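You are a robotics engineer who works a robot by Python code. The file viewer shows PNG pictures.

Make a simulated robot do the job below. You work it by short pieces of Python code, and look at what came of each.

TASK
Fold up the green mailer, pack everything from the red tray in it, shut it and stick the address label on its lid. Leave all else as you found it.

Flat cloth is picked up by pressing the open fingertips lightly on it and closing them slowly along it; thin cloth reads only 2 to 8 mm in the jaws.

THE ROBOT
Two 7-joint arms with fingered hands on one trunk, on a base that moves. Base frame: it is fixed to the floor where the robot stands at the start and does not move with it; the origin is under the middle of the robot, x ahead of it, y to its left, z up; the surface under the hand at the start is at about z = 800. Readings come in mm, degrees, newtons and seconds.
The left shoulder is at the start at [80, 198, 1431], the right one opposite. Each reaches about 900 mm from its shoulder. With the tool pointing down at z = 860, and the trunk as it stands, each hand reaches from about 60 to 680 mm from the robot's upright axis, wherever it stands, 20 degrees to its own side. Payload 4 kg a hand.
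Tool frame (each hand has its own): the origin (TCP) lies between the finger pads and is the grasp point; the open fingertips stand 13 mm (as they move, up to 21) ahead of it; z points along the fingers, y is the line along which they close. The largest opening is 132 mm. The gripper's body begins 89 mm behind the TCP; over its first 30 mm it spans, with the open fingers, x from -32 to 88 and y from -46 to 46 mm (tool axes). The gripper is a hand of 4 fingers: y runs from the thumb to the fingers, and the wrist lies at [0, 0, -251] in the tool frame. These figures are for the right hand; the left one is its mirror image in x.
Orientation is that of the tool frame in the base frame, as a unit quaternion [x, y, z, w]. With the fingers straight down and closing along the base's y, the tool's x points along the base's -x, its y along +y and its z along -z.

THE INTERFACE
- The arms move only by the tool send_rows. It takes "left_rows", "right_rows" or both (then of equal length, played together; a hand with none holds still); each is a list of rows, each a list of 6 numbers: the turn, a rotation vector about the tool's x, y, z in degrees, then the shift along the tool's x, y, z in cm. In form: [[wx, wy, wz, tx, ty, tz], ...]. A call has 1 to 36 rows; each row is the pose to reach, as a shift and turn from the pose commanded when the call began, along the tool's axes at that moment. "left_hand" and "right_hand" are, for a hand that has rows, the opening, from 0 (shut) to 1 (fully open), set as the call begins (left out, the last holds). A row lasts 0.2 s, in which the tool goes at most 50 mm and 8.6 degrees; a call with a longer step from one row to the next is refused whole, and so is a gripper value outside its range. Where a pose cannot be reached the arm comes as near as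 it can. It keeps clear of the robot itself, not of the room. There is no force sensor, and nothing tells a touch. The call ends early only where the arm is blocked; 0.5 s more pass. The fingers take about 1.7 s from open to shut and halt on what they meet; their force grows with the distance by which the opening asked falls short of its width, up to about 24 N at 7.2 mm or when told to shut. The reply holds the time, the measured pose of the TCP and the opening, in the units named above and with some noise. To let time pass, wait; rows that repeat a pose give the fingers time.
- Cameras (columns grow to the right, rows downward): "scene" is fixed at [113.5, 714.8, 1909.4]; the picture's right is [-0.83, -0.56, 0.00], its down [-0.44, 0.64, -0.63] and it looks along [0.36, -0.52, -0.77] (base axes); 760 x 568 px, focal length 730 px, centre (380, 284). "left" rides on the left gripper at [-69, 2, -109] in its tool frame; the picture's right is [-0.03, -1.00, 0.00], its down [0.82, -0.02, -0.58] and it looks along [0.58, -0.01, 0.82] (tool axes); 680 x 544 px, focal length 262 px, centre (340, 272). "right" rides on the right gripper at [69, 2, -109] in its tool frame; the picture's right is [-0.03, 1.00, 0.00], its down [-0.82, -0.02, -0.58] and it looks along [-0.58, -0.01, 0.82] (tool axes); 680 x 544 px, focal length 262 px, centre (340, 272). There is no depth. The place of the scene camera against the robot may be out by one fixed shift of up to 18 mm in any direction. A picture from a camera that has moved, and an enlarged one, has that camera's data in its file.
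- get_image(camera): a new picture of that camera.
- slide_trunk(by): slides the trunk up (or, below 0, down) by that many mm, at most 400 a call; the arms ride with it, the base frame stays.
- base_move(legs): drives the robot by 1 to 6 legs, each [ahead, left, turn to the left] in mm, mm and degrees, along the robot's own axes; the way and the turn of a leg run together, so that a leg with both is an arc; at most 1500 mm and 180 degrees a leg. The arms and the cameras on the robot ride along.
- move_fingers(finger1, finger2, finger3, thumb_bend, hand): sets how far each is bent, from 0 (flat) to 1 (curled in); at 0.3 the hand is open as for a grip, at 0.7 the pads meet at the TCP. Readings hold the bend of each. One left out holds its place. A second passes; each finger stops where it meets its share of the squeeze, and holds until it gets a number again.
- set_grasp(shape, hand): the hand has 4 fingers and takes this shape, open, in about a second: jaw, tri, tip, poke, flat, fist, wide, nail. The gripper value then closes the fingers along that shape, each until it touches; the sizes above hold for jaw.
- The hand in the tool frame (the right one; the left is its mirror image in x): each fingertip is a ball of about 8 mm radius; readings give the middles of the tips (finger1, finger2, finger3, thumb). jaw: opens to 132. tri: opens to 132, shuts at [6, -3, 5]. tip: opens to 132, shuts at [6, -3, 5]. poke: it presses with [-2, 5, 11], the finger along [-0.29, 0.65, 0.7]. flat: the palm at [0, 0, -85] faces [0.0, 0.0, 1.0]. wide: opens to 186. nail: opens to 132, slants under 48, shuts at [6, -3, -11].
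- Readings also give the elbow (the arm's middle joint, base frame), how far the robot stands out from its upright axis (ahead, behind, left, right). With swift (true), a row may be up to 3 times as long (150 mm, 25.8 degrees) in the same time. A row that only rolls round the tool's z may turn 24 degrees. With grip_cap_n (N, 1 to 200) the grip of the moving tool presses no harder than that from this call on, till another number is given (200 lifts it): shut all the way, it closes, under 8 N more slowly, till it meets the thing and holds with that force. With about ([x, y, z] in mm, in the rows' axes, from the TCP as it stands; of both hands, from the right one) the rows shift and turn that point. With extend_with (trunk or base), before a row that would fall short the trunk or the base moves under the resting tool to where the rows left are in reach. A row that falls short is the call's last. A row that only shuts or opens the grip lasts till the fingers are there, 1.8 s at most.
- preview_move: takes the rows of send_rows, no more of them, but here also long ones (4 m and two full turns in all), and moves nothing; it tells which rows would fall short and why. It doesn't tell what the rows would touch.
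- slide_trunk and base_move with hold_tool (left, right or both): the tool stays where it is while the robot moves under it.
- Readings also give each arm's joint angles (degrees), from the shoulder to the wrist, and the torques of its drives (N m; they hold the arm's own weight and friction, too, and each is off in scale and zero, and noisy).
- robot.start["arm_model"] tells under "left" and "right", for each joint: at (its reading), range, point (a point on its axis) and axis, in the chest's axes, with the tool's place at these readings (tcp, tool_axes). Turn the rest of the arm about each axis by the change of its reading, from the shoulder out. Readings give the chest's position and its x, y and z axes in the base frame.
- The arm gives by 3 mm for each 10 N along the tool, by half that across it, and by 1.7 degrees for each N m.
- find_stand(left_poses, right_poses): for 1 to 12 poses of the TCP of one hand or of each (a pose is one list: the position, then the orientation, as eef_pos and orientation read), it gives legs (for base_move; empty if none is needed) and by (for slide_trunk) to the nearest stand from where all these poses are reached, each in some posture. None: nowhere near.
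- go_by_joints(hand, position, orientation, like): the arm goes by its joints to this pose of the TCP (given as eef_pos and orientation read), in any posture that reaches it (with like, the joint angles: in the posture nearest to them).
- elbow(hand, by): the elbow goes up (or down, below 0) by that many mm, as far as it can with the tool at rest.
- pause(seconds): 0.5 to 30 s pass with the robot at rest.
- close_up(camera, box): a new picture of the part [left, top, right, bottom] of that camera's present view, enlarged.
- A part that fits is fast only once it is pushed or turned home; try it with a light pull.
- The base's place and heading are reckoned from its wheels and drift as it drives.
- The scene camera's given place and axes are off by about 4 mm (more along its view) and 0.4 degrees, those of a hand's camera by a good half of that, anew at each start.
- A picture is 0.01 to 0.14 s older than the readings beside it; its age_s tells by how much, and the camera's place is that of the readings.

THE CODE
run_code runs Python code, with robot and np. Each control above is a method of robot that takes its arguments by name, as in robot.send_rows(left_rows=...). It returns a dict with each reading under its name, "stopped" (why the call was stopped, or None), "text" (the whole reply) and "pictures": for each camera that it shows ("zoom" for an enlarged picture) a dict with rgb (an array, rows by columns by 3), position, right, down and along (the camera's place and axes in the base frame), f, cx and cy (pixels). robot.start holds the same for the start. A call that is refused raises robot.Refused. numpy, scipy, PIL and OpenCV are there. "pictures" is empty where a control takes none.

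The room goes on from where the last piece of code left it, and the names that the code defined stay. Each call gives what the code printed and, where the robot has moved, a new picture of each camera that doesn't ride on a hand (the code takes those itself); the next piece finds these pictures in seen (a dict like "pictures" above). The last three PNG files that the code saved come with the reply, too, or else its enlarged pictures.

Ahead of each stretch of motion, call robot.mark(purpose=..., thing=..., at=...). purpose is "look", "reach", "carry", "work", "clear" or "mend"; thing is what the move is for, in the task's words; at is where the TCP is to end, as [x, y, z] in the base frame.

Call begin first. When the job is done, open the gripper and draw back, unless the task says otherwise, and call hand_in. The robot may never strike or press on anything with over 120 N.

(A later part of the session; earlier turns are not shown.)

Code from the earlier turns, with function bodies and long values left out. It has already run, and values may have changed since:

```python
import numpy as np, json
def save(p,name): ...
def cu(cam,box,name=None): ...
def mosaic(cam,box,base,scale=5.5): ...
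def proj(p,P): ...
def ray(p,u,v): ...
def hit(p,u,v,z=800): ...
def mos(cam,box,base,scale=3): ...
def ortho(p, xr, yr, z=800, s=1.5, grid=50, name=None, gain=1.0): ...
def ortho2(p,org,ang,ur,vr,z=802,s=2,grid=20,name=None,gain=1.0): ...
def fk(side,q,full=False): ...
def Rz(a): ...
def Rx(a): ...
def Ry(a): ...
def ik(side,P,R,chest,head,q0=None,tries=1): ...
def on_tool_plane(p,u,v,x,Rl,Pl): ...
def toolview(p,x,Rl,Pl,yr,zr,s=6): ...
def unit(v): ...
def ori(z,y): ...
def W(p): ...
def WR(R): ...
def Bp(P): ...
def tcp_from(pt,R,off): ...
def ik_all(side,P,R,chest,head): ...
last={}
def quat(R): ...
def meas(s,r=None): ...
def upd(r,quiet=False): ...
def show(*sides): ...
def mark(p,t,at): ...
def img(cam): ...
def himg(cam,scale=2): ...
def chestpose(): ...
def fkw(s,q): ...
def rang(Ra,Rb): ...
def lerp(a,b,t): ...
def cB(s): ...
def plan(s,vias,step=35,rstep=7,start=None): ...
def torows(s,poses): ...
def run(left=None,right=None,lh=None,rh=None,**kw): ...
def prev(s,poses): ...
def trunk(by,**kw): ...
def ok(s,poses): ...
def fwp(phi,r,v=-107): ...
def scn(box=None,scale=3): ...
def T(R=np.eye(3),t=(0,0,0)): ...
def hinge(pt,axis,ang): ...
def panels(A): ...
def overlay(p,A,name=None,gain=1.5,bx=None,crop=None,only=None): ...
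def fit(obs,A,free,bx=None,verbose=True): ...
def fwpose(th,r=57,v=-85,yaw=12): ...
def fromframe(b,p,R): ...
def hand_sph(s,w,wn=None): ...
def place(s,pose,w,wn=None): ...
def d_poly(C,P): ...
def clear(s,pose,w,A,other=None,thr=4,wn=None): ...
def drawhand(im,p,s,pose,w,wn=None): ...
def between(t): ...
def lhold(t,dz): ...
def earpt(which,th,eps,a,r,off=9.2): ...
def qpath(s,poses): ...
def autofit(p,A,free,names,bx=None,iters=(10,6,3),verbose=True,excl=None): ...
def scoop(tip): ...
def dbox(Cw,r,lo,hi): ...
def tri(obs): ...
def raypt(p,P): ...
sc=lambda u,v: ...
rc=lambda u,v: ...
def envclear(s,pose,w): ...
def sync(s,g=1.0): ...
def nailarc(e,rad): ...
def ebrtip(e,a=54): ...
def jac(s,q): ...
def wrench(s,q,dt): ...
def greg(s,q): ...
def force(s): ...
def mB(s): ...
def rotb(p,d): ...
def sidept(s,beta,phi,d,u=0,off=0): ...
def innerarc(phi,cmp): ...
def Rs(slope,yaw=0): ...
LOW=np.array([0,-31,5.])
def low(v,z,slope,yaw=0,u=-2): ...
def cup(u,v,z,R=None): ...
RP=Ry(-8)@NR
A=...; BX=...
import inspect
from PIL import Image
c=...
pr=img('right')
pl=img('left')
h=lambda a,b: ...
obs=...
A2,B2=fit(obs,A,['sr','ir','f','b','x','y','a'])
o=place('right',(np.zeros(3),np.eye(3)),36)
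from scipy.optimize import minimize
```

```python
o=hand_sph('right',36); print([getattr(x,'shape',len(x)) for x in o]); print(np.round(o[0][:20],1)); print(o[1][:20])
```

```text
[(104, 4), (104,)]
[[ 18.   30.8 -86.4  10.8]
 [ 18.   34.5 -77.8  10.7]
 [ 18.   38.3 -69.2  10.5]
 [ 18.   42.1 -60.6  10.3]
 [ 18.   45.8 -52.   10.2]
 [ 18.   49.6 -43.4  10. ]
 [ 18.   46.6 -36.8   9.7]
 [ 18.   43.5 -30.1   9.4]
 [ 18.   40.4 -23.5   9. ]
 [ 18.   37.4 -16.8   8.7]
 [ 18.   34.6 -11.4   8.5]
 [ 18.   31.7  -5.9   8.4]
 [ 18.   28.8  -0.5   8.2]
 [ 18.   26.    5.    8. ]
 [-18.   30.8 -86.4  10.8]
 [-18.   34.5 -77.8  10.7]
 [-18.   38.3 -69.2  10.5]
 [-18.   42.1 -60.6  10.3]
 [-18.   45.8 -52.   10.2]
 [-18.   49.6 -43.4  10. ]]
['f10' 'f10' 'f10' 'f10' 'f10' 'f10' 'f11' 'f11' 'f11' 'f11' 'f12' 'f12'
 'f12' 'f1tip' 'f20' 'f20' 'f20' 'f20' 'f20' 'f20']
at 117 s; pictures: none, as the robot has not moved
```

```python
from scipy.optimize import minimize
_pc={}
def prof(w):
    w=round(w)
    if w not in _pc:
        c,n=hand_sph('right',w); m=(np.abs(c[:,0]-18)<1)|((np.abs(c[:,0])<1)&(c[:,2]>-120))
        _pc[w]=(c[m][:,1:3],c[m][:,3],n[m])
    return _pc[w]
def hand2d(L,sig,w):
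    c,r,n=prof(w); s=np.radians(sig); y=np.array([np.sin(s),np.cos(s)]); z=np.array([np.cos(s),-np.sin(s)])
    tcp=np.array(L)+(w/2+8)*y-5*z
    return tcp+c[:,:1]*y+c[:,1:]*z,r,n
LEN=np.array([75.5,6.3,75.5])
def chain(q):
    a=np.cumsum(q); d=np.c_[-np.cos(a),np.sin(a)]
    P=np.vstack([[-121.5,1.2],np.array([-121.5,1.2])+np.cumsum(d*LEN[:,None],0)])
    return P,d
def sim(path,q0=(3,14,12),rest0=(4,14,12),mu=0.45,h=0.54,N=30,rev=False):
    q=np.radians(np.array(q0,float)); rest=np.radians(np.array(rest0,float)); k=370.
    out=[]; kc=4.0; Lp=[]
    for i in range(len(path)-1):
        for t in np.linspace(0,1,N,endpoint=False): Lp.append((1-t)*np.array(path[i],float)+t*np.array(path[i+1],float))
    Lp.append(np.array(path[-1],float)); anchors={}
    for it,x in enumerate(Lp):
        C,R,nm=hand2d(x[:2],x[2],x[3])
        def con(q):
            P,d=chain(q); res=[]
            for j in (0,1,2):
                s=(C-P[j])@d[j]; sc=np.clip(s,0,LEN[j]); v=C-(P[j]+sc[:,None]*d[j]); dist=np.linalg.norm(v,axis=1)
                res.append((R+1.1-dist,s,(C-P[j])@np.array([-d[j][1],d[j][0]])))
            return res
        def E(qq):
            q=qq/100
            e=0.5*k*np.sum((q-rest)**2)+0.5*1e5*(min(q[0],0)**2+max(q[0]-np.radians(91),0)**2)
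            cs=con(q)
            for j in (0,2,1):
                pen=np.maximum(cs[j][0],0); e+=0.5*kc*np.sum(pen**2)
            for (j,i),(s0,fn) in anchors.items():
                ds=cs[j][1][i]-s0; e+=mu*fn*np.sqrt(ds*ds+0.01)
            return e
        q=minimize(E,q*100,method='L-BFGS-B',bounds=[(a*100-12,a*100+12) for a in q]).x/100
        cs=con(q); anchors={}; info=[]
        for j in (0,1,2):
            for i in np.where(cs[j][0]>0)[0]:
                anchors[(j,i)]=(cs[j][1][i],kc*cs[j][0][i]); info.append('%s@%d:%.0f %s %.1fN'%(nm[i],j,cs[j][1][i],'out' if cs[j][2][i]>0 else 'IN',kc*cs[j][0][i]))
        rest=np.maximum(rest,h*(q-np.radians(12)))
        if it%N==0 or it%N==N//2: out.append((x,q.copy(),info,(C[:,1]-R).min()))
    return out
def report(o):
    for x,q,info,zm in o: print(np.round(x),np.round(np.degrees(q)),'phi',round(np.degrees(q[1]+q[2])),'zmin',round(zm),info)
w=40
path=[(-290,24,30,w),(-256,22,30,w),(-232,55,25,w),(-200,86,20,w),(-170,104,18,w),(-145,112,15,w),(-140,92,15,w),(-130.6,64,20,w),(-130.6,62,40,w),(-130.6,62,60,w)]
report(sim(path))
```

```text
[-290.   24.   30.   40.] [ 4. 14. 12.] phi 26 zmin 16 []
[-273.   23.   30.   40.] [ 4. 14. 12.] phi 26 zmin 15 []
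[-256.   22.   30.   40.] [ 4. 14. 12.] phi 26 zmin 14 []
[-244.   38.   28.   40.] [ 9. 16. 14.] phi 31 zmin 30 ['thtip@2:47 out 0.3N']
[-232.   55.   25.   40.] [16. 20. 17.] phi 37 zmin 45 ['thtip@2:43 out 0.9N']
[-216.   70.   22.   40.] [25. 24. 21.] phi 45 zmin 58 ['thtip@2:39 out 1.6N']
[-200.   86.   20.   40.] [35. 25. 21.] phi 46 zmin 72 ['thtip@2:37 out 1.7N']
[-185.   95.   19.   40.] [42. 28. 24.] phi 52 zmin 80 ['thtip@2:36 out 2.2N']
[-170.  104.   18.   40.] [52. 27. 23.] phi 51 zmin 88 ['thtip@2:36 out 1.9N']
[-158.  108.   16.   40.] [57. 29. 25.] phi 54 zmin 90 ['thtip@2:37 out 2.3N']
[-145.  112.   15.   40.] [63. 29. 25.] phi 55 zmin 93 ['thtip@2:37 out 2.1N']
[-142.  102.   15.   40.] [56. 42. 36.] phi 78 zmin 83 ['thtip@2:37 out 4.3N']
[-140.   92.   15.   40.] [51. 52. 45.] phi 97 zmin 73 ['thtip@2:37 out 4.9N']
[-135.   78.   18.   40.] [47. 67. 55.] phi 122 zmin 61 ['th1@2:13 out 1.1N', 'th2@2:19 out 1.2N', 'th2@2:25 out 1.4N', 'th2@2:31 out 1.6N', 'thtip@2:37 out 1.7N']
[-131.   64.   20.   40.] [33. 76. 64.] phi 140 zmin 50 ['th1@2:15 out 0.5N', 'th1@2:22 out 1.2N', 'th1@2:29 out 2.0N', 'th2@2:35 out 1.5N', 'th2@2:41 out 1.0N', 'th2@2:47 out 0.5N', 'thtip@2:54 out 0.0N']
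[-131.   63.   30.   40.] [33. 74. 66.] phi 140 zmin 55 ['th2@2:48 out 0.2N', 'thtip@2:54 out 4.1N']
[-131.   62.   40.   40.] [32. 74. 67.] phi 141 zmin 54 ['thtip@2:55 out 4.3N']
[-131.   62.   50.   40.] [32. 74. 67.] phi 141 zmin 54 ['thtip@2:55 out 4.3N']
[-131.   62.   60.   40.] [31. 74. 67.] phi 141 zmin 54 ['thtip@2:55 out 4.3N']
at 117 s; pictures: none, as the robot has not moved
```

```python
_pc={}
def prof(w,wn):
    key=(round(w),round(wn))
    if key not in _pc:
        c,n=hand_sph('right',key[0],key[1]); m=(np.abs(c[:,0]-18)<1)|((np.abs(c[:,0])<1)&(c[:,2]>-120))
        _pc[key]=(c[m][:,1:3],c[m][:,3],n[m])
    return _pc[key]
WN=66
def hand2d(L,sig,w):
    c,r,n=prof(w,min(WN,w+18)); s=np.radians(sig); y=np.array([np.sin(s),np.cos(s)]); z=np.array([np.cos(s),-np.sin(s)])
    tcp=np.array(L)+(min(WN,w+18)/2+8)*y-5*z
    return tcp+c[:,:1]*y+c[:,1:]*z,r,n
path=[(-290,22,30,132),(-252,22,30,132),(-222,32,25,132),(-192,35,20,132),(-170,52,16,132),(-148,65,15,132),(-130.6,68,15,132),(-130.6,62,15,32),(-130.6,62,40,32),(-130.6,62,65,32),(-130.6,58,90,32)]
report(sim(path))
print()
report(sim(path[:7],mu=0.7,rest0=(4,14,12)))
```

```text
[-290.   22.   30.  132.] [ 4. 14. 12.] phi 26 zmin 14 []
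[-271.   22.   30.  132.] [ 4. 14. 12.] phi 26 zmin 14 []
[-252.   22.   30.  132.] [ 4. 14. 12.] phi 26 zmin 14 []
[-237.   27.   28.  132.] [ 7. 15. 13.] phi 29 zmin 19 ['thtip@2:36 out 0.2N']
[-222.   32.   25.  132.] [14. 17. 15.] phi 32 zmin 24 ['thtip@2:22 out 0.9N']
[-207.   34.   22.  132.] [22. 16. 13.] phi 29 zmin 25 ['thtip@2:6 out 1.9N']
[-192.   35.   20.  132.] [32. 13. 12.] phi 25 zmin 26 ['thtip@0:78 out 1.1N', 'thtip@1:0 out 1.1N']
[-181.   44.   18.  132.] [42. 14. 12.] phi 26 zmin 34 ['thtip@0:73 out 2.3N', 'thtip@1:-5 out 0.2N']
[-170.   52.   16.  132.] [53. 14. 12.] phi 26 zmin 42 ['thtip@0:70 out 3.0N']
[-159.   58.   16.  132.] [64. 14. 12.] phi 26 zmin 48 ['thtip@0:68 out 3.5N']
[-148.   65.   15.  132.] [74. 14. 12.] phi 26 zmin 54 ['thtip@0:69 out 3.7N']
[-139.   66.   15.  132.] [82. 14. 12.] phi 26 zmin 56 ['thtip@0:67 out 4.4N']
[-131.   68.   15.  132.] [89. 14. 12.] phi 26 zmin 57 ['thtip@0:67 out 4.6N']
[-131.   65.   15.   82.] [89. 14. 12.] phi 26 zmin 54 ['thtip@0:64 out 5.0N']
[-131.   62.   15.   32.] [89. 14. 12.] phi 26 zmin 46 ['thtip@0:61 out 5.2N', 'f1tip@2:34 out 0.0N']
[-131.   62.   28.   32.] [89. 23. 20.] phi 43 zmin 54 ['thtip@0:61 out 2.8N', 'f1tip@2:33 out 1.6N']
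[-131.   62.   40.   32.] [90. 33. 28.] phi 60 zmin 54 ['thtip@0:61 out 0.7N', 'f1tip@2:33 out 3.0N']
[-131.   62.   52.   32.] [90. 42. 35.] phi 77 zmin 54 ['f1tip@2:34 out 4.1N']
[-131.   62.   65.   32.] [91. 51. 42.] phi 93 zmin 54 ['f1tip@2:36 out 4.3N']
[-131.   60.   78.   32.] [90. 60. 51.] phi 112 zmin 52 ['thtip@0:59 out 1.2N', 'f1tip@2:41 out 4.4N']
[-131.   58.   90.   32.] [89. 67. 59.] phi 127 zmin 50 ['thtip@0:57 out 2.5N', 'f1tip@2:47 out 4.3N']

[-290.   22.   30.  132.] [ 4. 14. 12.] phi 26 zmin 14 []
[-271.   22.   30.  132.] [ 4. 14. 12.] phi 26 zmin 14 []
[-252.   22.   30.  132.] [ 4. 14. 12.] phi 26 zmin 14 []
[-237.   27.   28.  132.] [ 7. 15. 13.] phi 29 zmin 19 ['thtip@2:36 out 0.3N']
[-222.   32.   25.  132.] [14. 17. 15.] phi 32 zmin 24 ['thtip@2:22 out 1.0N']
[-207.   34.   22.  132.] [22. 16. 12.] phi 28 zmin 25 ['thtip@2:7 out 2.3N']
[-192.   35.   20.  132.] [32. 13. 12.] phi 25 zmin 26 ['thtip@0:78 out 1.1N', 'thtip@1:0 out 1.2N']
[-181.   44.   18.  132.] [42. 14. 12.] phi 26 zmin 34 ['thtip@0:73 out 2.3N', 'thtip@1:-5 out 0.3N']
[-170.   52.   16.  132.] [53. 14. 12.] phi 26 zmin 42 ['thtip@0:70 out 3.1N']
[-159.   58.   16.  132.] [64. 14. 12.] phi 26 zmin 48 ['thtip@0:68 out 3.6N']
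[-148.   65.   15.  132.] [74. 14. 12.] phi 26 zmin 54 ['thtip@0:69 out 3.6N']
[-139.   66.   15.  132.] [82. 14. 12.] phi 26 zmin 56 ['thtip@0:67 out 4.4N']
[-131.   68.   15.  132.] [89. 14. 12.] phi 26 zmin 57 ['thtip@0:67 out 4.5N']
at 117 s; pictures: none, as the robot has not moved
```

```python
def Rsl(sig,yaw=0):
    s=np.radians(sig); return Rz(yaw)@ori(np.array([0,np.cos(s),-np.sin(s)]),np.array([0,np.sin(s),np.cos(s)]))
print(np.round(Rsl(40),3),np.round(low(0,0,40)[1],3))
def lowp(v,z,sig,yL=-41,u=0,yaw=0):
    R=Rsl(sig,yaw); return (np.array([u,v,z])-R@np.array([0,yL,5.]),R)
print([(j['range']) for j in robot.start['arm_model']['right']['joints']] if 'joints' in robot.start['arm_model']['right'] else robot.start['arm_model']['right'].keys())
pre=[(np.array([-6,-181,45.]),RP),(np.array([-6,-185,92.]),RP),lowp(-300,70,55),lowp(-292,24,32)]
lift=[lowp(-252,22,30),lowp(-220,30,25),lowp(-187,31,20),lowp(-169,51,16),lowp(-148,64,15),lowp(-130.6,67,15)]
P=plan('right',pre+lift)
print(len(P))
qpath('right',P[::3]+[P[-1]])
ok('right',P[:36])
```

```text
[[-1.     0.     0.   ]
 [ 0.     0.643  0.766]
 [ 0.     0.766 -0.643]] [[-1.     0.     0.   ]
 [ 0.     0.643  0.766]
 [ 0.     0.766 -0.643]]
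dict_keys(['at', 'range', 'point', 'axis', 'slides', 'tcp', 'tool_axes'])
17
at 117 s; pictures: scene
```

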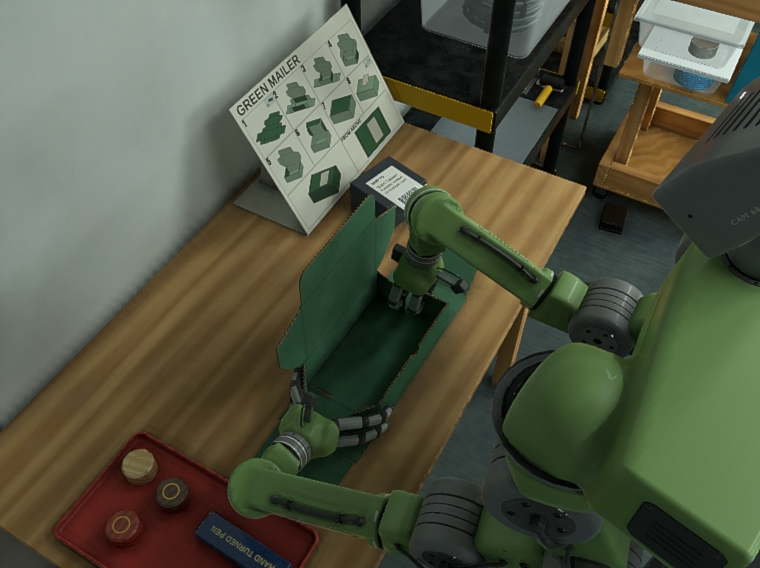

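```python
print(robot.start['arm_model']['right']['range'])
q=qpath('right',P)
print(q)
print(ok('right',P[:36]))
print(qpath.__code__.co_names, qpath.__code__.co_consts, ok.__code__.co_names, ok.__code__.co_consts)
```

```text
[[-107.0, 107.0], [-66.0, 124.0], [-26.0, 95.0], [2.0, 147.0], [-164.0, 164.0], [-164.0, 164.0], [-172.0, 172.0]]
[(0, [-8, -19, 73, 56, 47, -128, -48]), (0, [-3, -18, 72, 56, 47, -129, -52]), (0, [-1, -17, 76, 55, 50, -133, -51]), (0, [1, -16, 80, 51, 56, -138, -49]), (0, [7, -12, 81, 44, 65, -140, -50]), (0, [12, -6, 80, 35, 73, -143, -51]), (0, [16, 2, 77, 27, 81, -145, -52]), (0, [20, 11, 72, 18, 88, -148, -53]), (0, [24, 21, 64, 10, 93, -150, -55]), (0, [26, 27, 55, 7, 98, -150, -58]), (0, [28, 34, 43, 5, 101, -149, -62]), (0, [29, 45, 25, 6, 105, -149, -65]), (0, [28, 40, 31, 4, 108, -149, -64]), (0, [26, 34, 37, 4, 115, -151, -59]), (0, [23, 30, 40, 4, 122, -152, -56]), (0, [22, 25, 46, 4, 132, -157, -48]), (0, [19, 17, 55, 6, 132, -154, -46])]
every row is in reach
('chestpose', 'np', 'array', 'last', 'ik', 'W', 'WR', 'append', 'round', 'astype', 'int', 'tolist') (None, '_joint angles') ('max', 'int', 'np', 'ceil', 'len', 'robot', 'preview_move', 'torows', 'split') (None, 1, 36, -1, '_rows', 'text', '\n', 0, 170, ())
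at 117 s; pictures: scene
```

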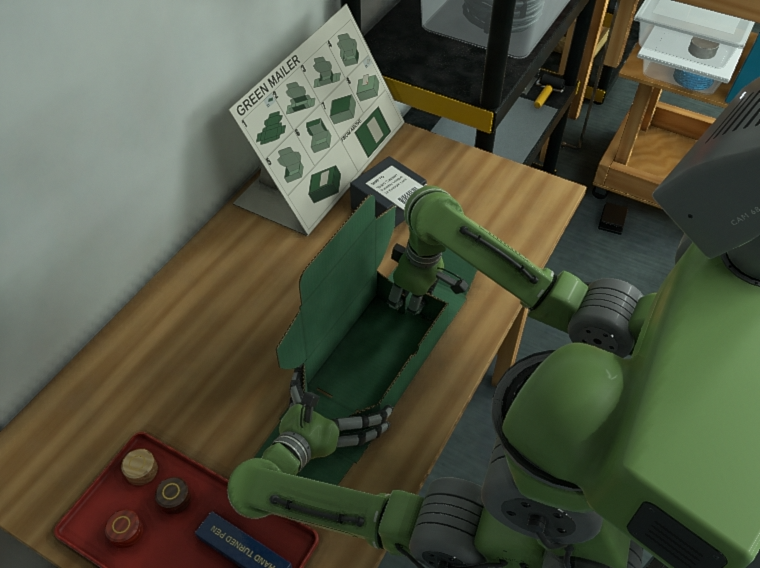

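```python
p0,_=cB('right'); print(p0)
tgt=p0+np.array([0,4,0.])
run(right=[(tgt,cB('right')[1])])
mark('clear','right ears of the green mailer',W(np.array([-6,-185,92.])))
r=robot.move_fingers(finger1=0.3,finger2=0.3,finger3=0.5,thumb_bend=0.5,hand='right'); upd(r,quiet=True)
print(last['right_bend'],last['right_fingertips'],mB('right')[0])
pr=img('right'); overlay(pr,dict(A,efr=90,ebr=102),'o.png',gain=1.6)
```

```text
[ -5.75068452 -99.26118001  45.        ]
right joints allow a turn about the tool's z of: [220.0, -140.0]
right B [  -6.6 -100.    44.6] w 23.0  err(box) [-0.9 -4.7 -0.4] rot [-0.6 -0.  -0.5] q [-13, -19, 74, 56, 45, -128, -43]
[0.5, 0.43, 0.51, 0.51] [[17.8, 38.1, 11.3], [-18.4, 51.9, 9.0], [-18.0, -39.5, 5.6], [17.6, -40.0, 5.3]] [ -5.24230271 -95.96024313  44.6       ]
at 119 s; pictures: scene, o.png
```

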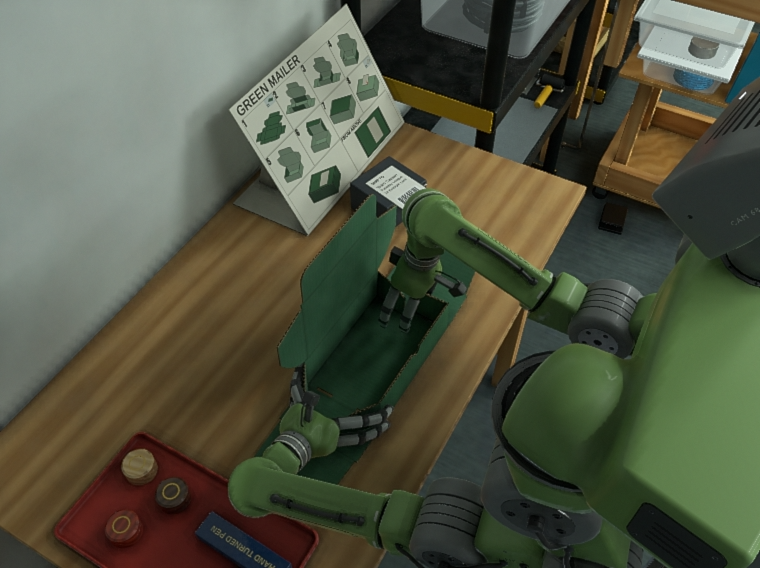

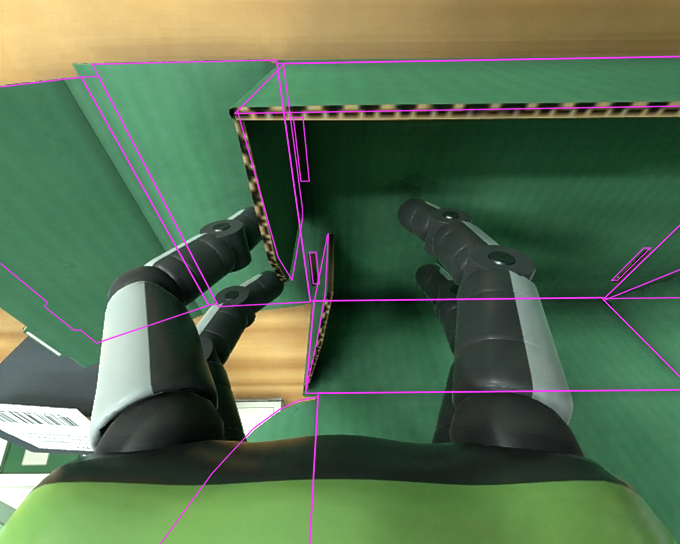

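```python
obs=[(pr,'sr',3,(73.5,64)),(pr,'ir',0,(65,79)),(pr,'ir',5,(23.5,330)),(pr,'ir',4,(58,356)),(pr,'f',8,(236,113)),(pr,'f',0,(279,62.5)),(pr,'efr',3,(283,283)),(pr,'ebr',2,(330,233))]
A2,B2=fit(obs,A,['sr','tr','ir','f','efr','ebr'])
z=cu('right',[180,60,400,236],'z.png')
```

```text
{'sr': 11.3, 'tr': 6.9, 'ir': 16.3, 'f': 91.4, 'efr': 86.8, 'ebr': 102.7} res [ 0.3  0.6 -0.3  0.7  1.1  0.9  0.7 -0.9 -0.3 -0.3  2.2  0.   0.  -1.3
 -0.1  0.7]
at 119 s; pictures: z.png
```

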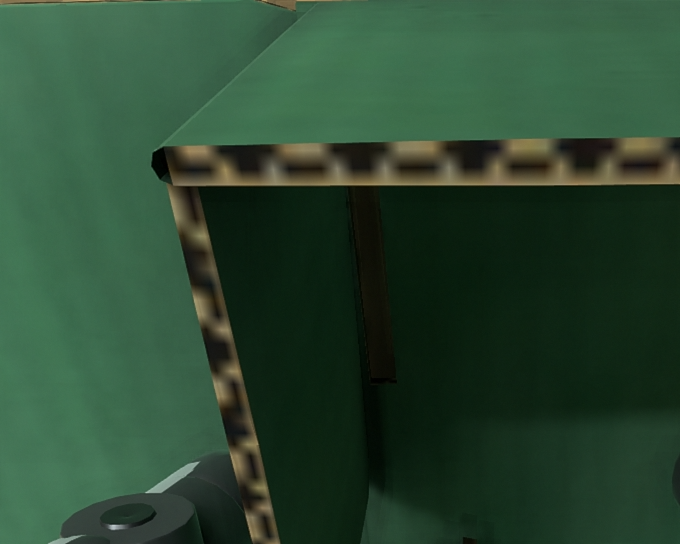

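```python
A.update(sr=11.3,tr=9,ir=14,f=91.4,efr=88,ebr=102.7)
P=plan('right',[(np.array([-4,-138,52.]),RP,12)])
run(right=P)
print(last['right_bend'],last['right_fingertips'])
```

```text
right joints allow a turn about the tool's z of: [220.0, -150.0]
right B [  -4.7 -138.7   52.1] w 100.0  err(box) [-0.7 -0.7  0.1] rot [0.  0.1 0.3] q [-7, -18, 74, 55, 47, -130, -47]
[0.3, 0.3, 0.5, 0.44] [[17.9, 74.1, 4.9], [-17.5, 74.0, 4.9], [-18.2, -40.7, 5.4], [18.1, -41.3, 5.1]]
at 120 s; pictures: scene
```

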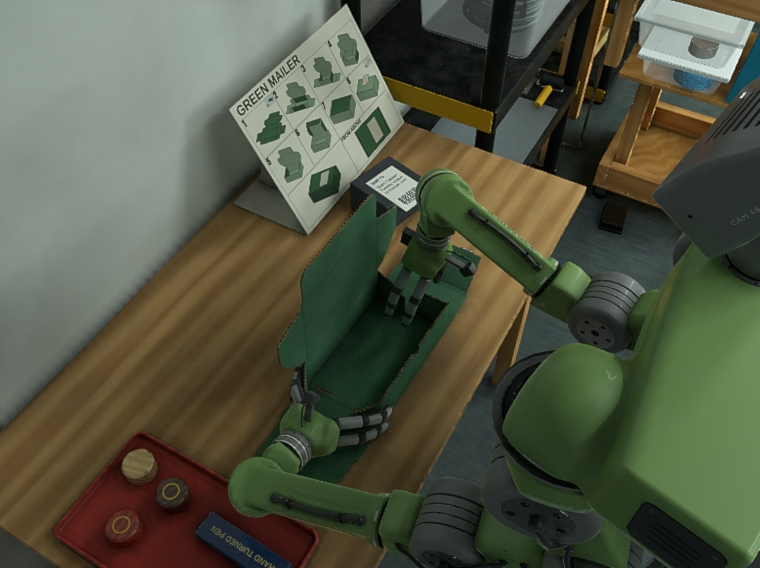

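```python
P=plan('right',[(np.array([-4,-170,52.]),RP,16),(np.array([-4,-180,52.]),RP,6)])
P2=plan('right',[(np.array([-4,-178,75.]),RP,20),(np.array([-4,-180,100.]),RP,25),lowp(-275,100,68,yaw=-4),lowp(-297,75,50,yaw=-8),lowp(-290,45,34,yaw=-10)],start=P[-1])
AA=dict(A,efr=90,ebr=92)
def clr(s,P,w,wn,AA):
    for i,p in enumerate(P):
        c=clear(s,p,w,AA,wn=wn)
        if c: print(i,np.round(p[0]),c)
clr('right',P2,132,66,AA)
print(ok('right',P+P2),qpath('right',P+P2)[-1], len(P+P2))
print([envclear('right',p,132) for p in P2[-3:]])
```

```text
0 [  -4. -178.   71.] ['f2tip-ebr 4']
every row is in reach (0, [31, 28, 49, 5, 106, -145, -58]) 15
[{'disp': (94, 'f3tip'), 'label': (63, 'f31')}, {'disp': (94, 'f3tip'), 'label': (64, 'f31')}, {'disp': (94, 'f3tip'), 'label': (66, 'f30')}]
at 120 s; pictures: scene
```

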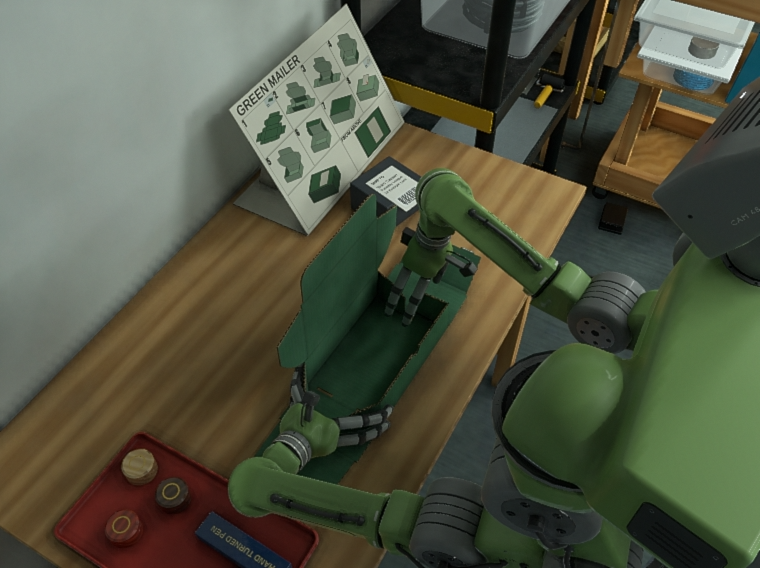

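```python
mark('reach','right side wall of the green mailer',W(P2[-1][0]))
run(right=P+[P[-1]]+P2)
pr=img('right'); pl=img('left')
overlay(pr,AA,'o.png',gain=1.6); overlay(pl,AA,'o2.png',gain=1.6)
```

```text
right joints allow a turn about the tool's z of: [230.0, -140.0]
right B [   2.7 -271.5   82. ] w 100.0  err(box) [-0.5 -0.   0.2] rot [-0.2  0.2 -0.2] q [31, 27, 51, 4, 106, -144, -58]
at 125 s; pictures: scene, o.png, o2.png
```

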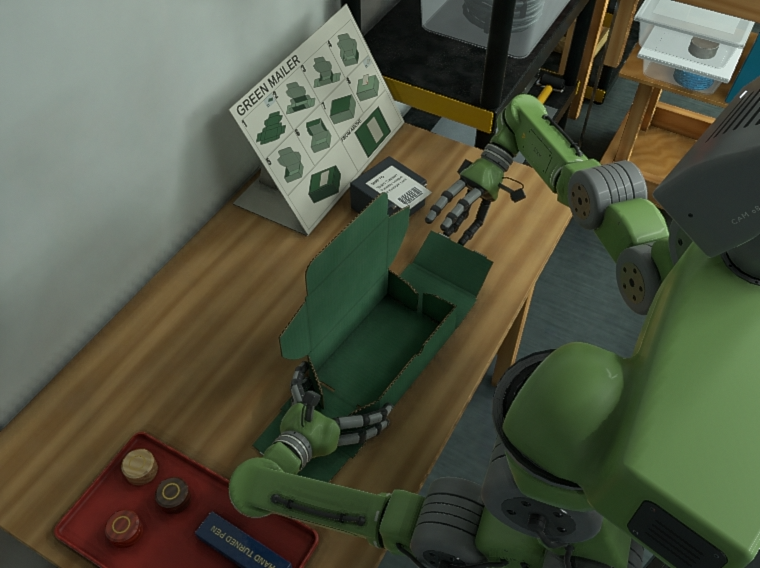

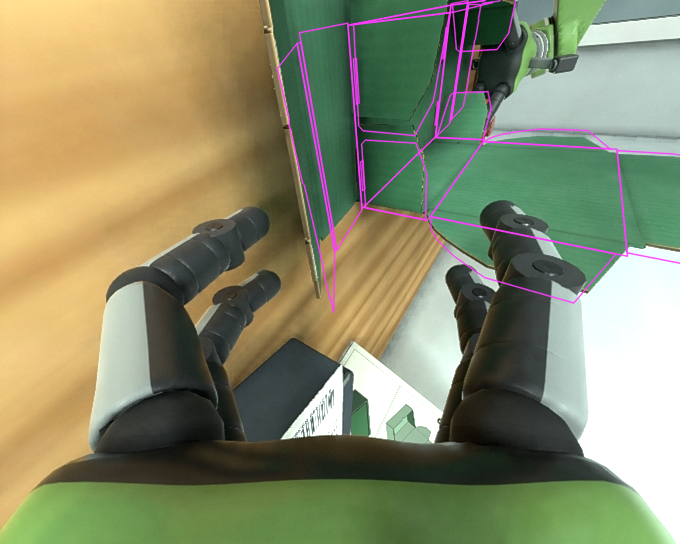

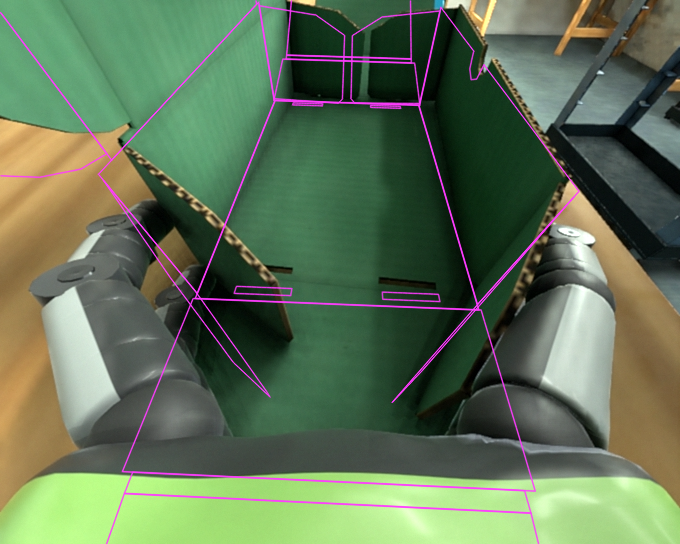

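```python
Image.fromarray(pl['rgb']).resize((1360,1088),Image.LANCZOS).point(lambda v:min(255,int(v*1.5))).save('l.png')
Image.fromarray(pr['rgb']).resize((1360,1088),Image.LANCZOS).point(lambda v:min(255,int(v*1.3))).save('r.png')
z=cu('scene',[240,180,520,490],'z.png')
print(last['left_fingertips'],last['left_width'],mB('left')[0])
```

```text
[[-17.2, 80.5, -3.0], [18.6, 73.5, 3.3], [18.4, -80.2, 1.0], [-17.4, -80.3, -0.7]] 154.8 [ -0.57291893 108.74277798  24.6       ]
at 125 s; pictures: l.png, r.png, z.png
```

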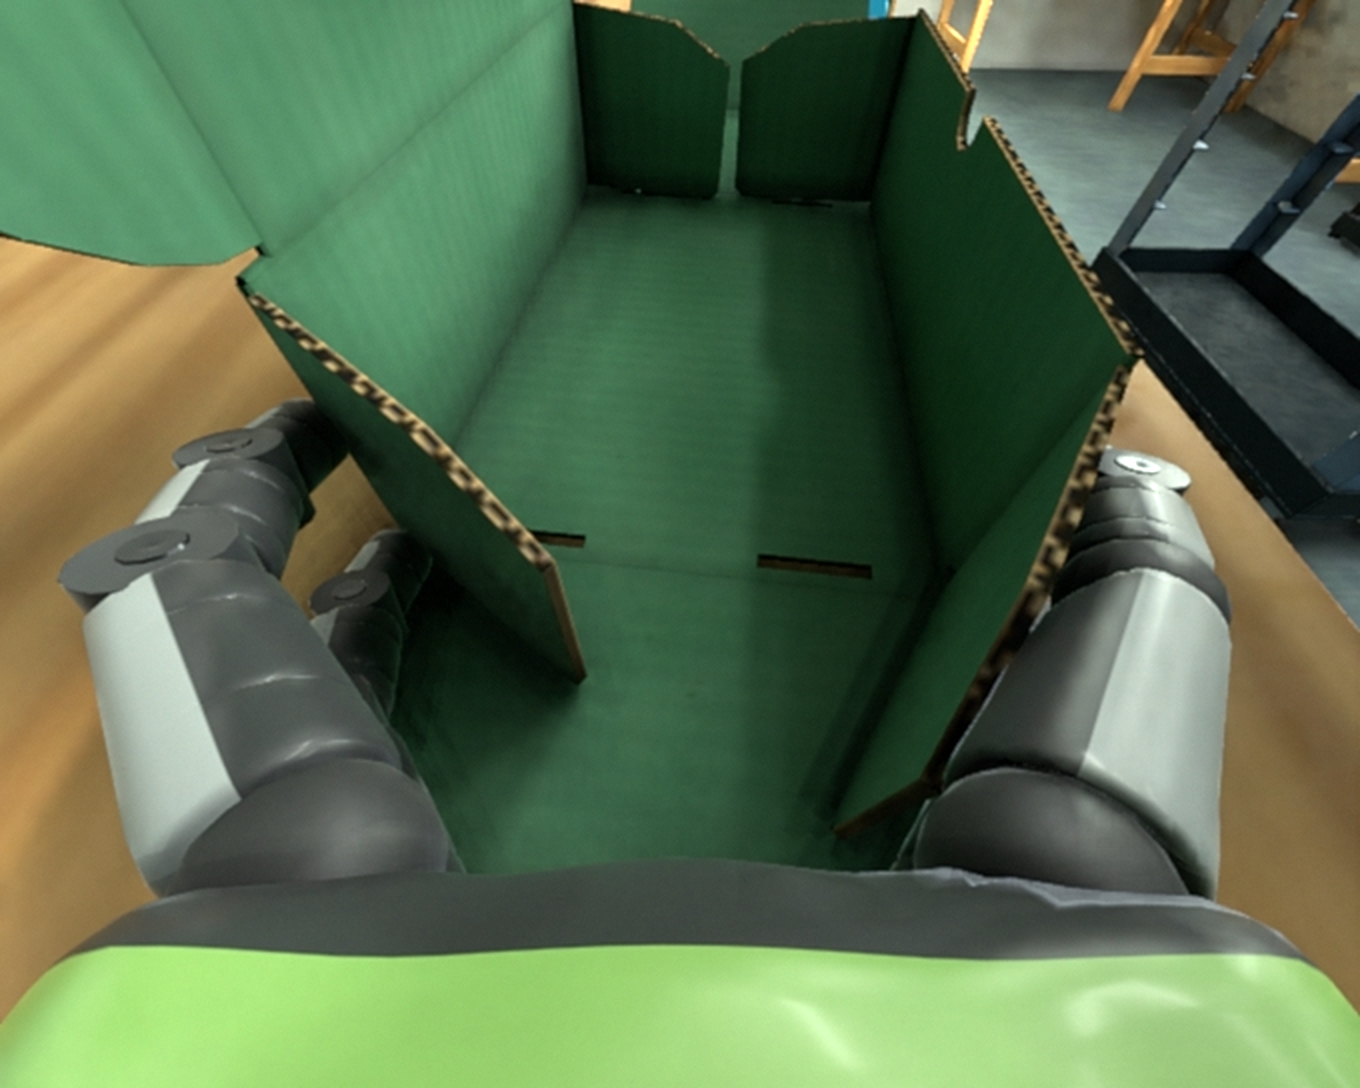

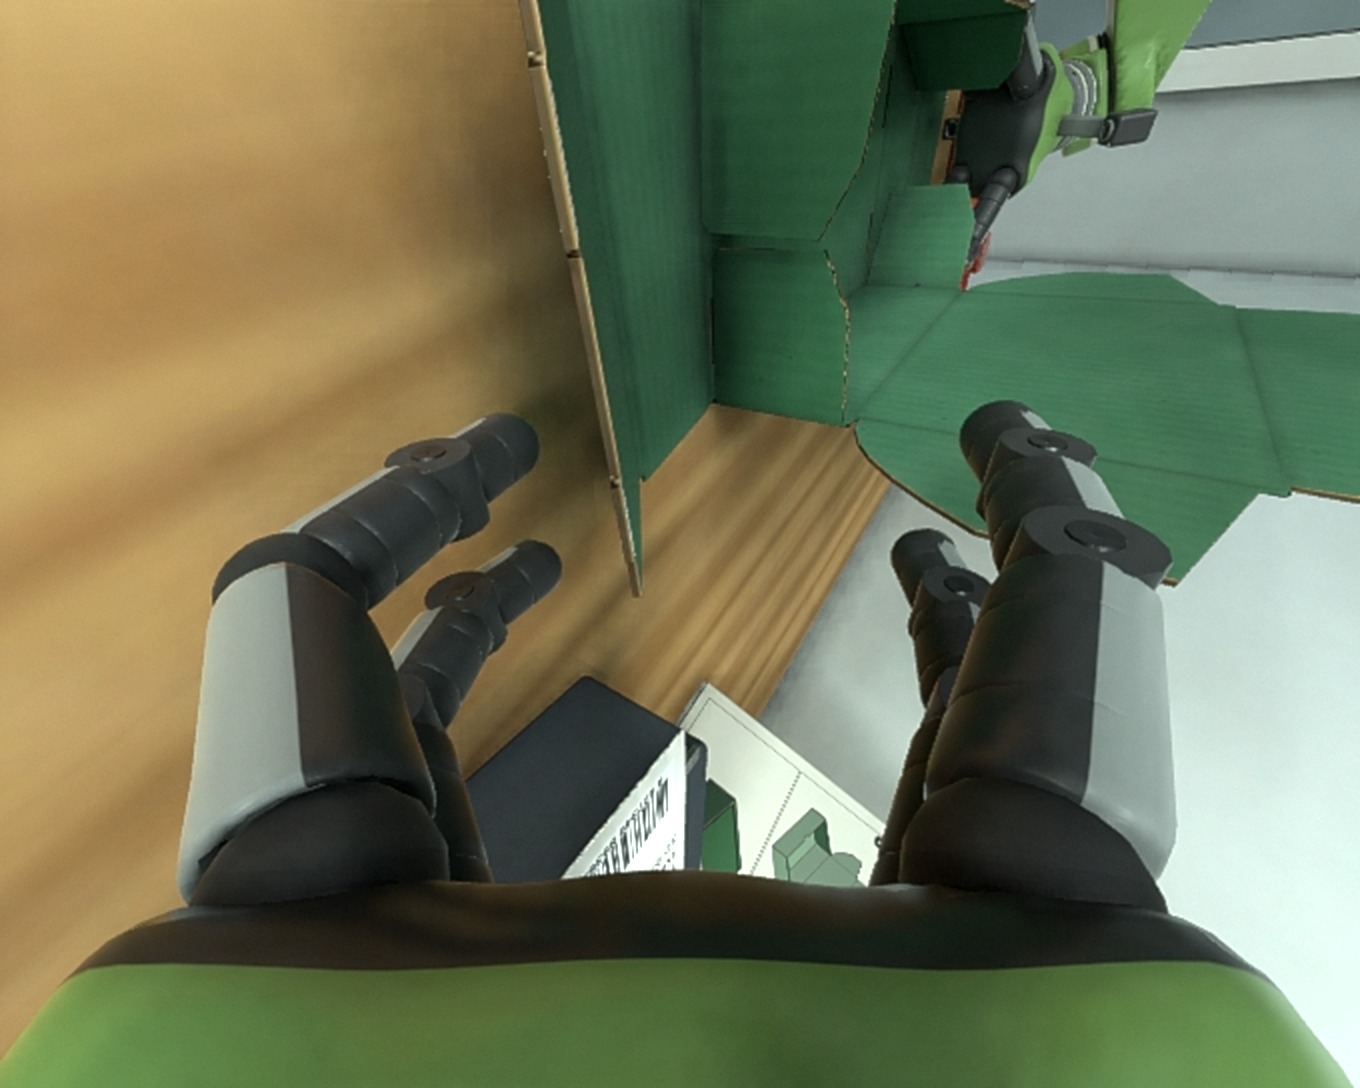

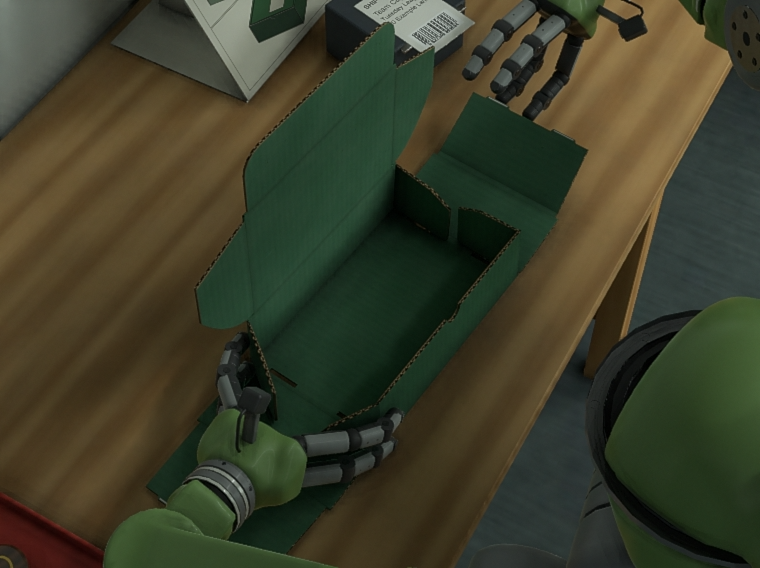

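```python
obs=[(pl,'slotl-1',0,h(759,555)),(pl,'slotl-1',1,h(870,565)),(pl,'slotl-1',2,h(872,578)),(pl,'slotl-1',3,h(757,568)),
     (pl,'slotl1',0,h(585,535)),(pl,'slotl1',3,h(585,547)),
     (pl,'f',2,h(1135,357)),(pl,'b',2,h(243,286)),(pl,'floor',0,h(870,203)),(pl,'floor',1,h(586,187)),(pl,'f',8,h(921,14)),
     (pl,'ebl',3,h(550,565)),(pl,'ebl',2,h(582,679)),(pl,'efl',2,h(836,833)),(pl,'efr',3,h(741,62)),(pl,'ebr',3,h(727,66)),
     (pr,'sr',2,h(641,480)),(pr,'floor',1,h(714,403)),(pr,'b',3,h(845,425)),(pr,'ir',2,h(637,596)),(pr,'efr',3,h(820,238)),(pr,'ebr',3,h(827,252)),(pr,'wr',6,h(1173,583)),(pr,'lid',3,h(1290,495))]
A2,B2=fit(obs,A,['sr','ir','f','b','efr','ebr','efl','ebl','x','y','a'])
overlay(pl,A2,'o.png',gain=1.6,bx=B2)
overlay(pr,A2,'o2.png',gain=1.3,bx=B2)
```

```text
{'sr': 8.8, 'ir': 21.6, 'f': 91.3, 'b': 91.9, 'efr': 87.6, 'ebr': 95.1, 'efl': 28.2, 'ebl': 57.8, 'x': 527.2, 'y': 79.0, 'a': -1.8} res [-0.1  0.5 -0.5  0.9 -0.7  1.1  0.3  0.6  0.5  1.1 -0.5  1.3 -0.4  0.5
  0.7  0.4 -0.6  1.8  0.4  0.8 -0.5 -0.2  0.2  0.6  0.5  0.2  0.2 -0.4
  0.9  0.5  0.4  1.3 -0.7  0.6 -4.   0.8  0.8  0.7  0.2  1.4 -0.2 -0.7
 -0.6 -1.1  2.   2.   0.8  0.6]
at 125 s; pictures: o.png, o2.png
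```

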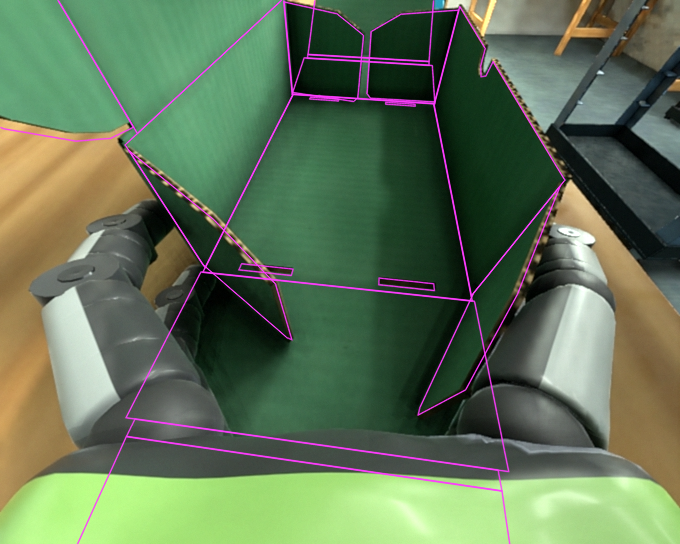

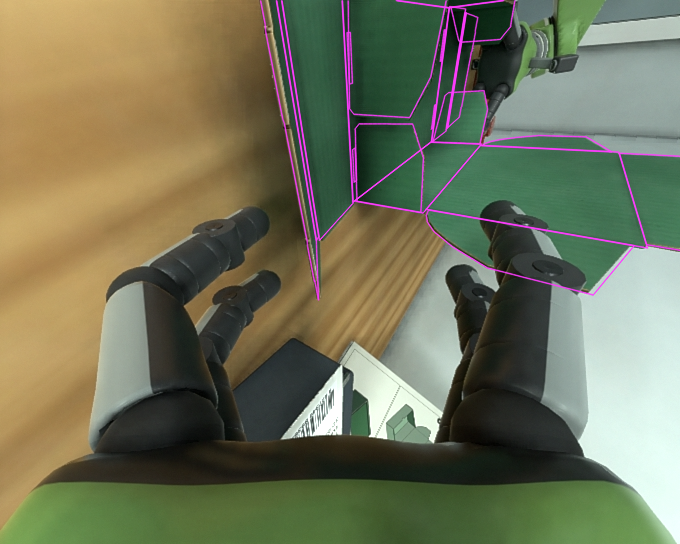

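```python
BX.update(B2); A.update(A2)
def tipsB(s):
    p,R=mB(s); return np.round(np.array([p+R@np.array(t) for t in last[s+'_fingertips']]),1)
print(tipsB('left')); print(tipsB('right')); print(cB('left'),mB('left')[0])
```

```text
[[ 77.7 125.5  42.8]
 [ 70.5 131.    6.9]
 [-82.6 116.8   6. ]
 [-81.9 106.3  40.3]]
[[  17.5 -211.6  140.6]
 [  53.2 -216.8  133.5]
 [  46.8 -279.    45.3]
 [  10.6 -275.9   45. ]]
(array([ -2.62667412, 120.7555962 ,  24.63927096]), array([[-3.39584560e-02,  9.95058750e-01,  9.33000910e-02],
       [ 3.40330136e-01,  9.92878830e-02, -9.35049365e-01],
       [-9.39692621e-01,  3.38491049e-19, -3.42020143e-01]])) [ -2.45741418 119.99155724  24.6       ]
at 125 s; pictures: none, as the robot has not moved
```

```python
lift=[lowp(-243,30,28,yaw=-5,u=6),lowp(-214,27,23,yaw=-5),lowp(-187,31,20,yaw=-4),lowp(-169,51,16,yaw=-2),lowp(-158,58,15,yaw=-1)]
P=plan('right',[(p,R,14) for p,R in lift])
print(len(P),ok('right',P),qpath('right',P)[-1])
mark('work','right side wall of the green mailer',W(P[-1][0]))
run(right=P)
pr=img('right'); pl=img('left')
AA=dict(A,sr=64)
overlay(pr,AA,'o.png',gain=1.4); overlay(pl,AA,'o2.png',gain=1.6)
print(tipsB('left'))
```

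```text
10 every row is in reach (0, [25, 12, 61, 4, 131, -154, -48])
right joints allow a turn about the tool's z of: [220.0, -140.0]
right B [  -2.1 -152.1   98.7] w 102.2  err(box) [-2.2  0.1 -0.2] rot [-0.1 -0.1 -0.1] q [25, 12, 62, 1, 130, -152, -50]
[[ 77.8 125.8  42.7]
 [ 70.5 131.3   6.8]
 [-81.1 115.8   6.3]
 [-81.8 105.9  40.3]]
at 127 s; pictures: scene, o.png, o2.png
```

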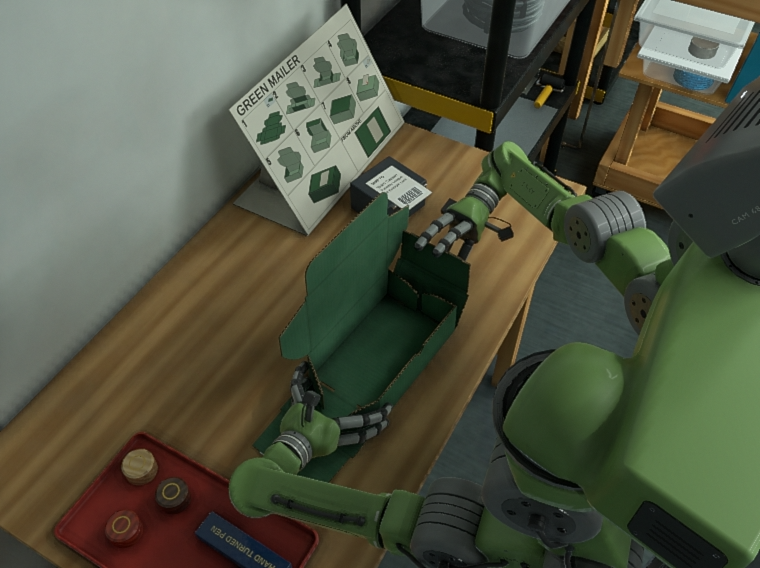

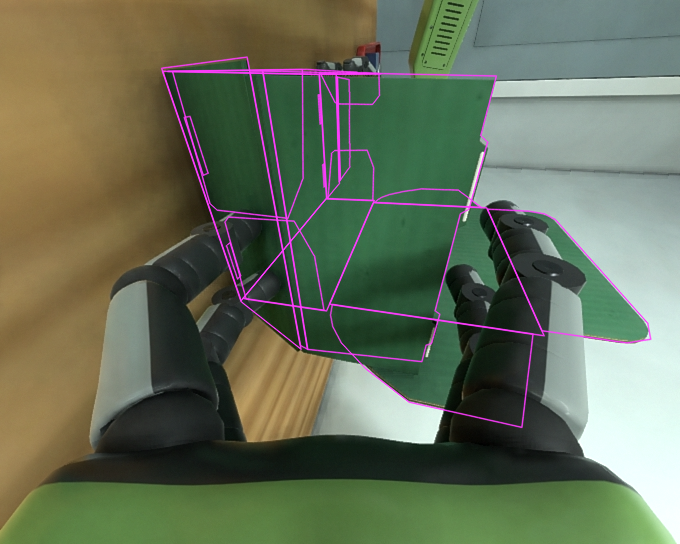

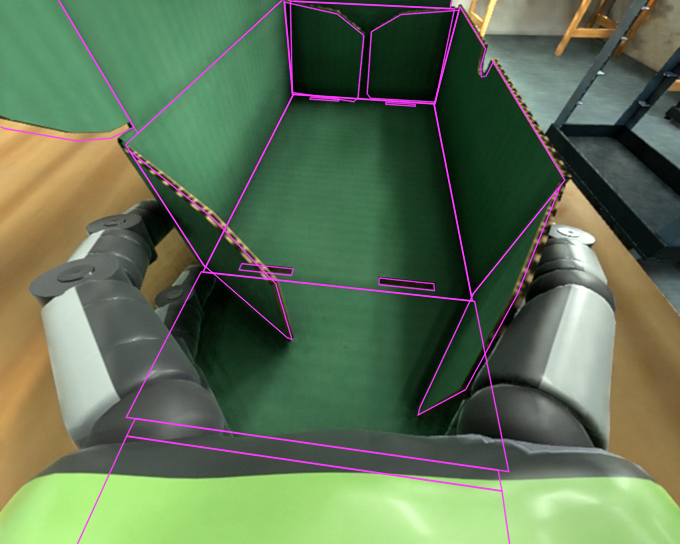

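```python
lift=[lowp(-146,65,15),lowp(-132,67,15)]
P=plan('right',[(p,R,9) for p,R in lift])
run(right=P)
pr=img('right'); pl=img('left')
AA=dict(A,sr=88)
overlay(pr,AA,'o.png',gain=1.4); overlay(pl,AA,'o2.png',gain=1.6)
print(tipsB('left'));print(tipsB('right'))
```

```text
right joints allow a turn about the tool's z of: [220.0, -150.0]
right B [  -1.1 -128.3  109.2] w 106.2  err(box) [-1.1 -2.1  1.3] rot [-0.4 -0.  -0.2] q [22, 8, 68, 3, 129, -150, -49]
[[ 79.4 124.9  43.4]
 [ 70.7 131.3   6.7]
 [-81.  116.4   6.3]
 [-81.7 106.5  40.4]]
[[ -18.9 -103.9  179.3]
 [  17.1 -103.3  172.2]
 [  17.4 -133.5   69.3]
 [ -19.6 -135.8   62.2]]
at 128 s; pictures: scene, o.png, o2.png
```

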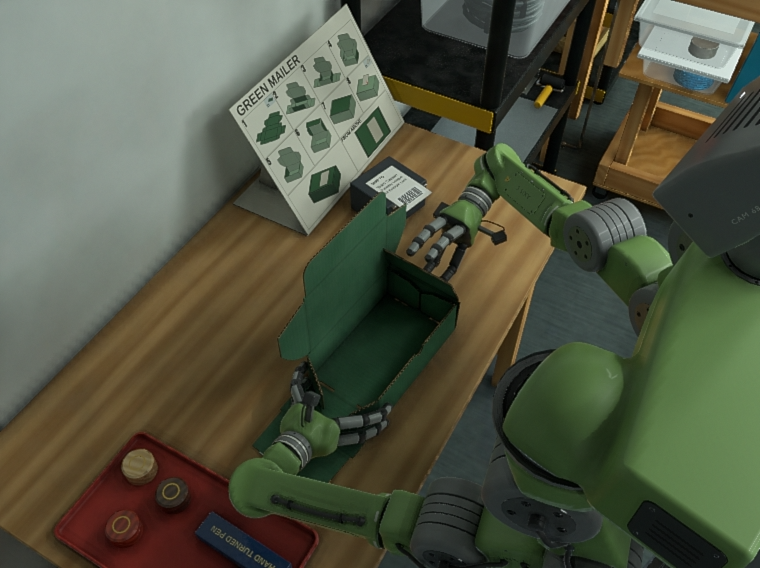

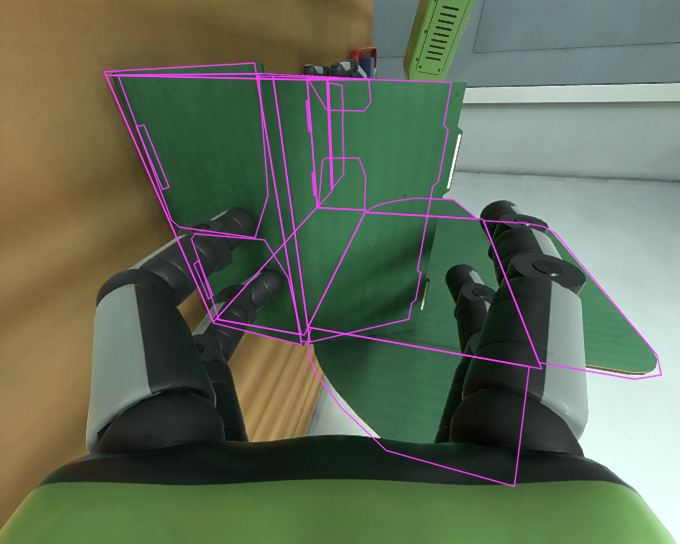

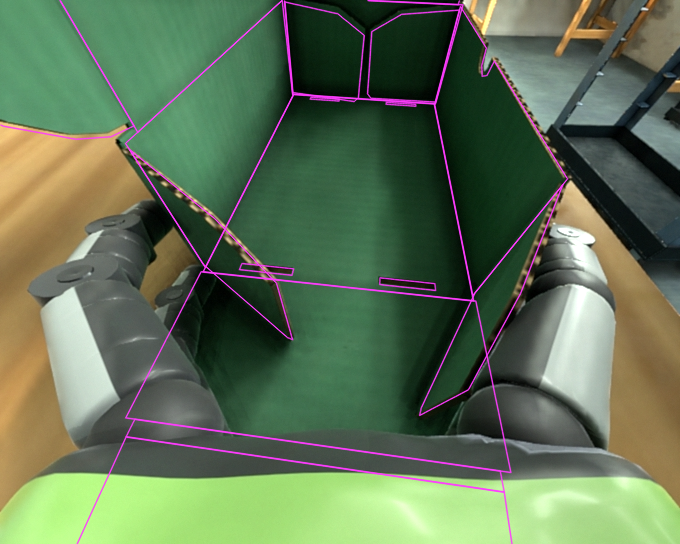

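```python
print(last['right_fingertips'],last['right_bend'])
Image.fromarray(pr['rgb']).resize((1360,1088),Image.LANCZOS).point(lambda v:min(255,int(v*1.6))).save('r.png')
z=cu('scene',[340,190,500,330],'z.png')
```

```text
[[17.9, 74.1, 4.9], [-18.1, 67.4, 7.5], [-18.5, -39.9, 5.6], [18.5, -47.3, 5.1]] [0.3, 0.34, 0.51, 0.43]
at 128 s; pictures: r.png, z.png
```

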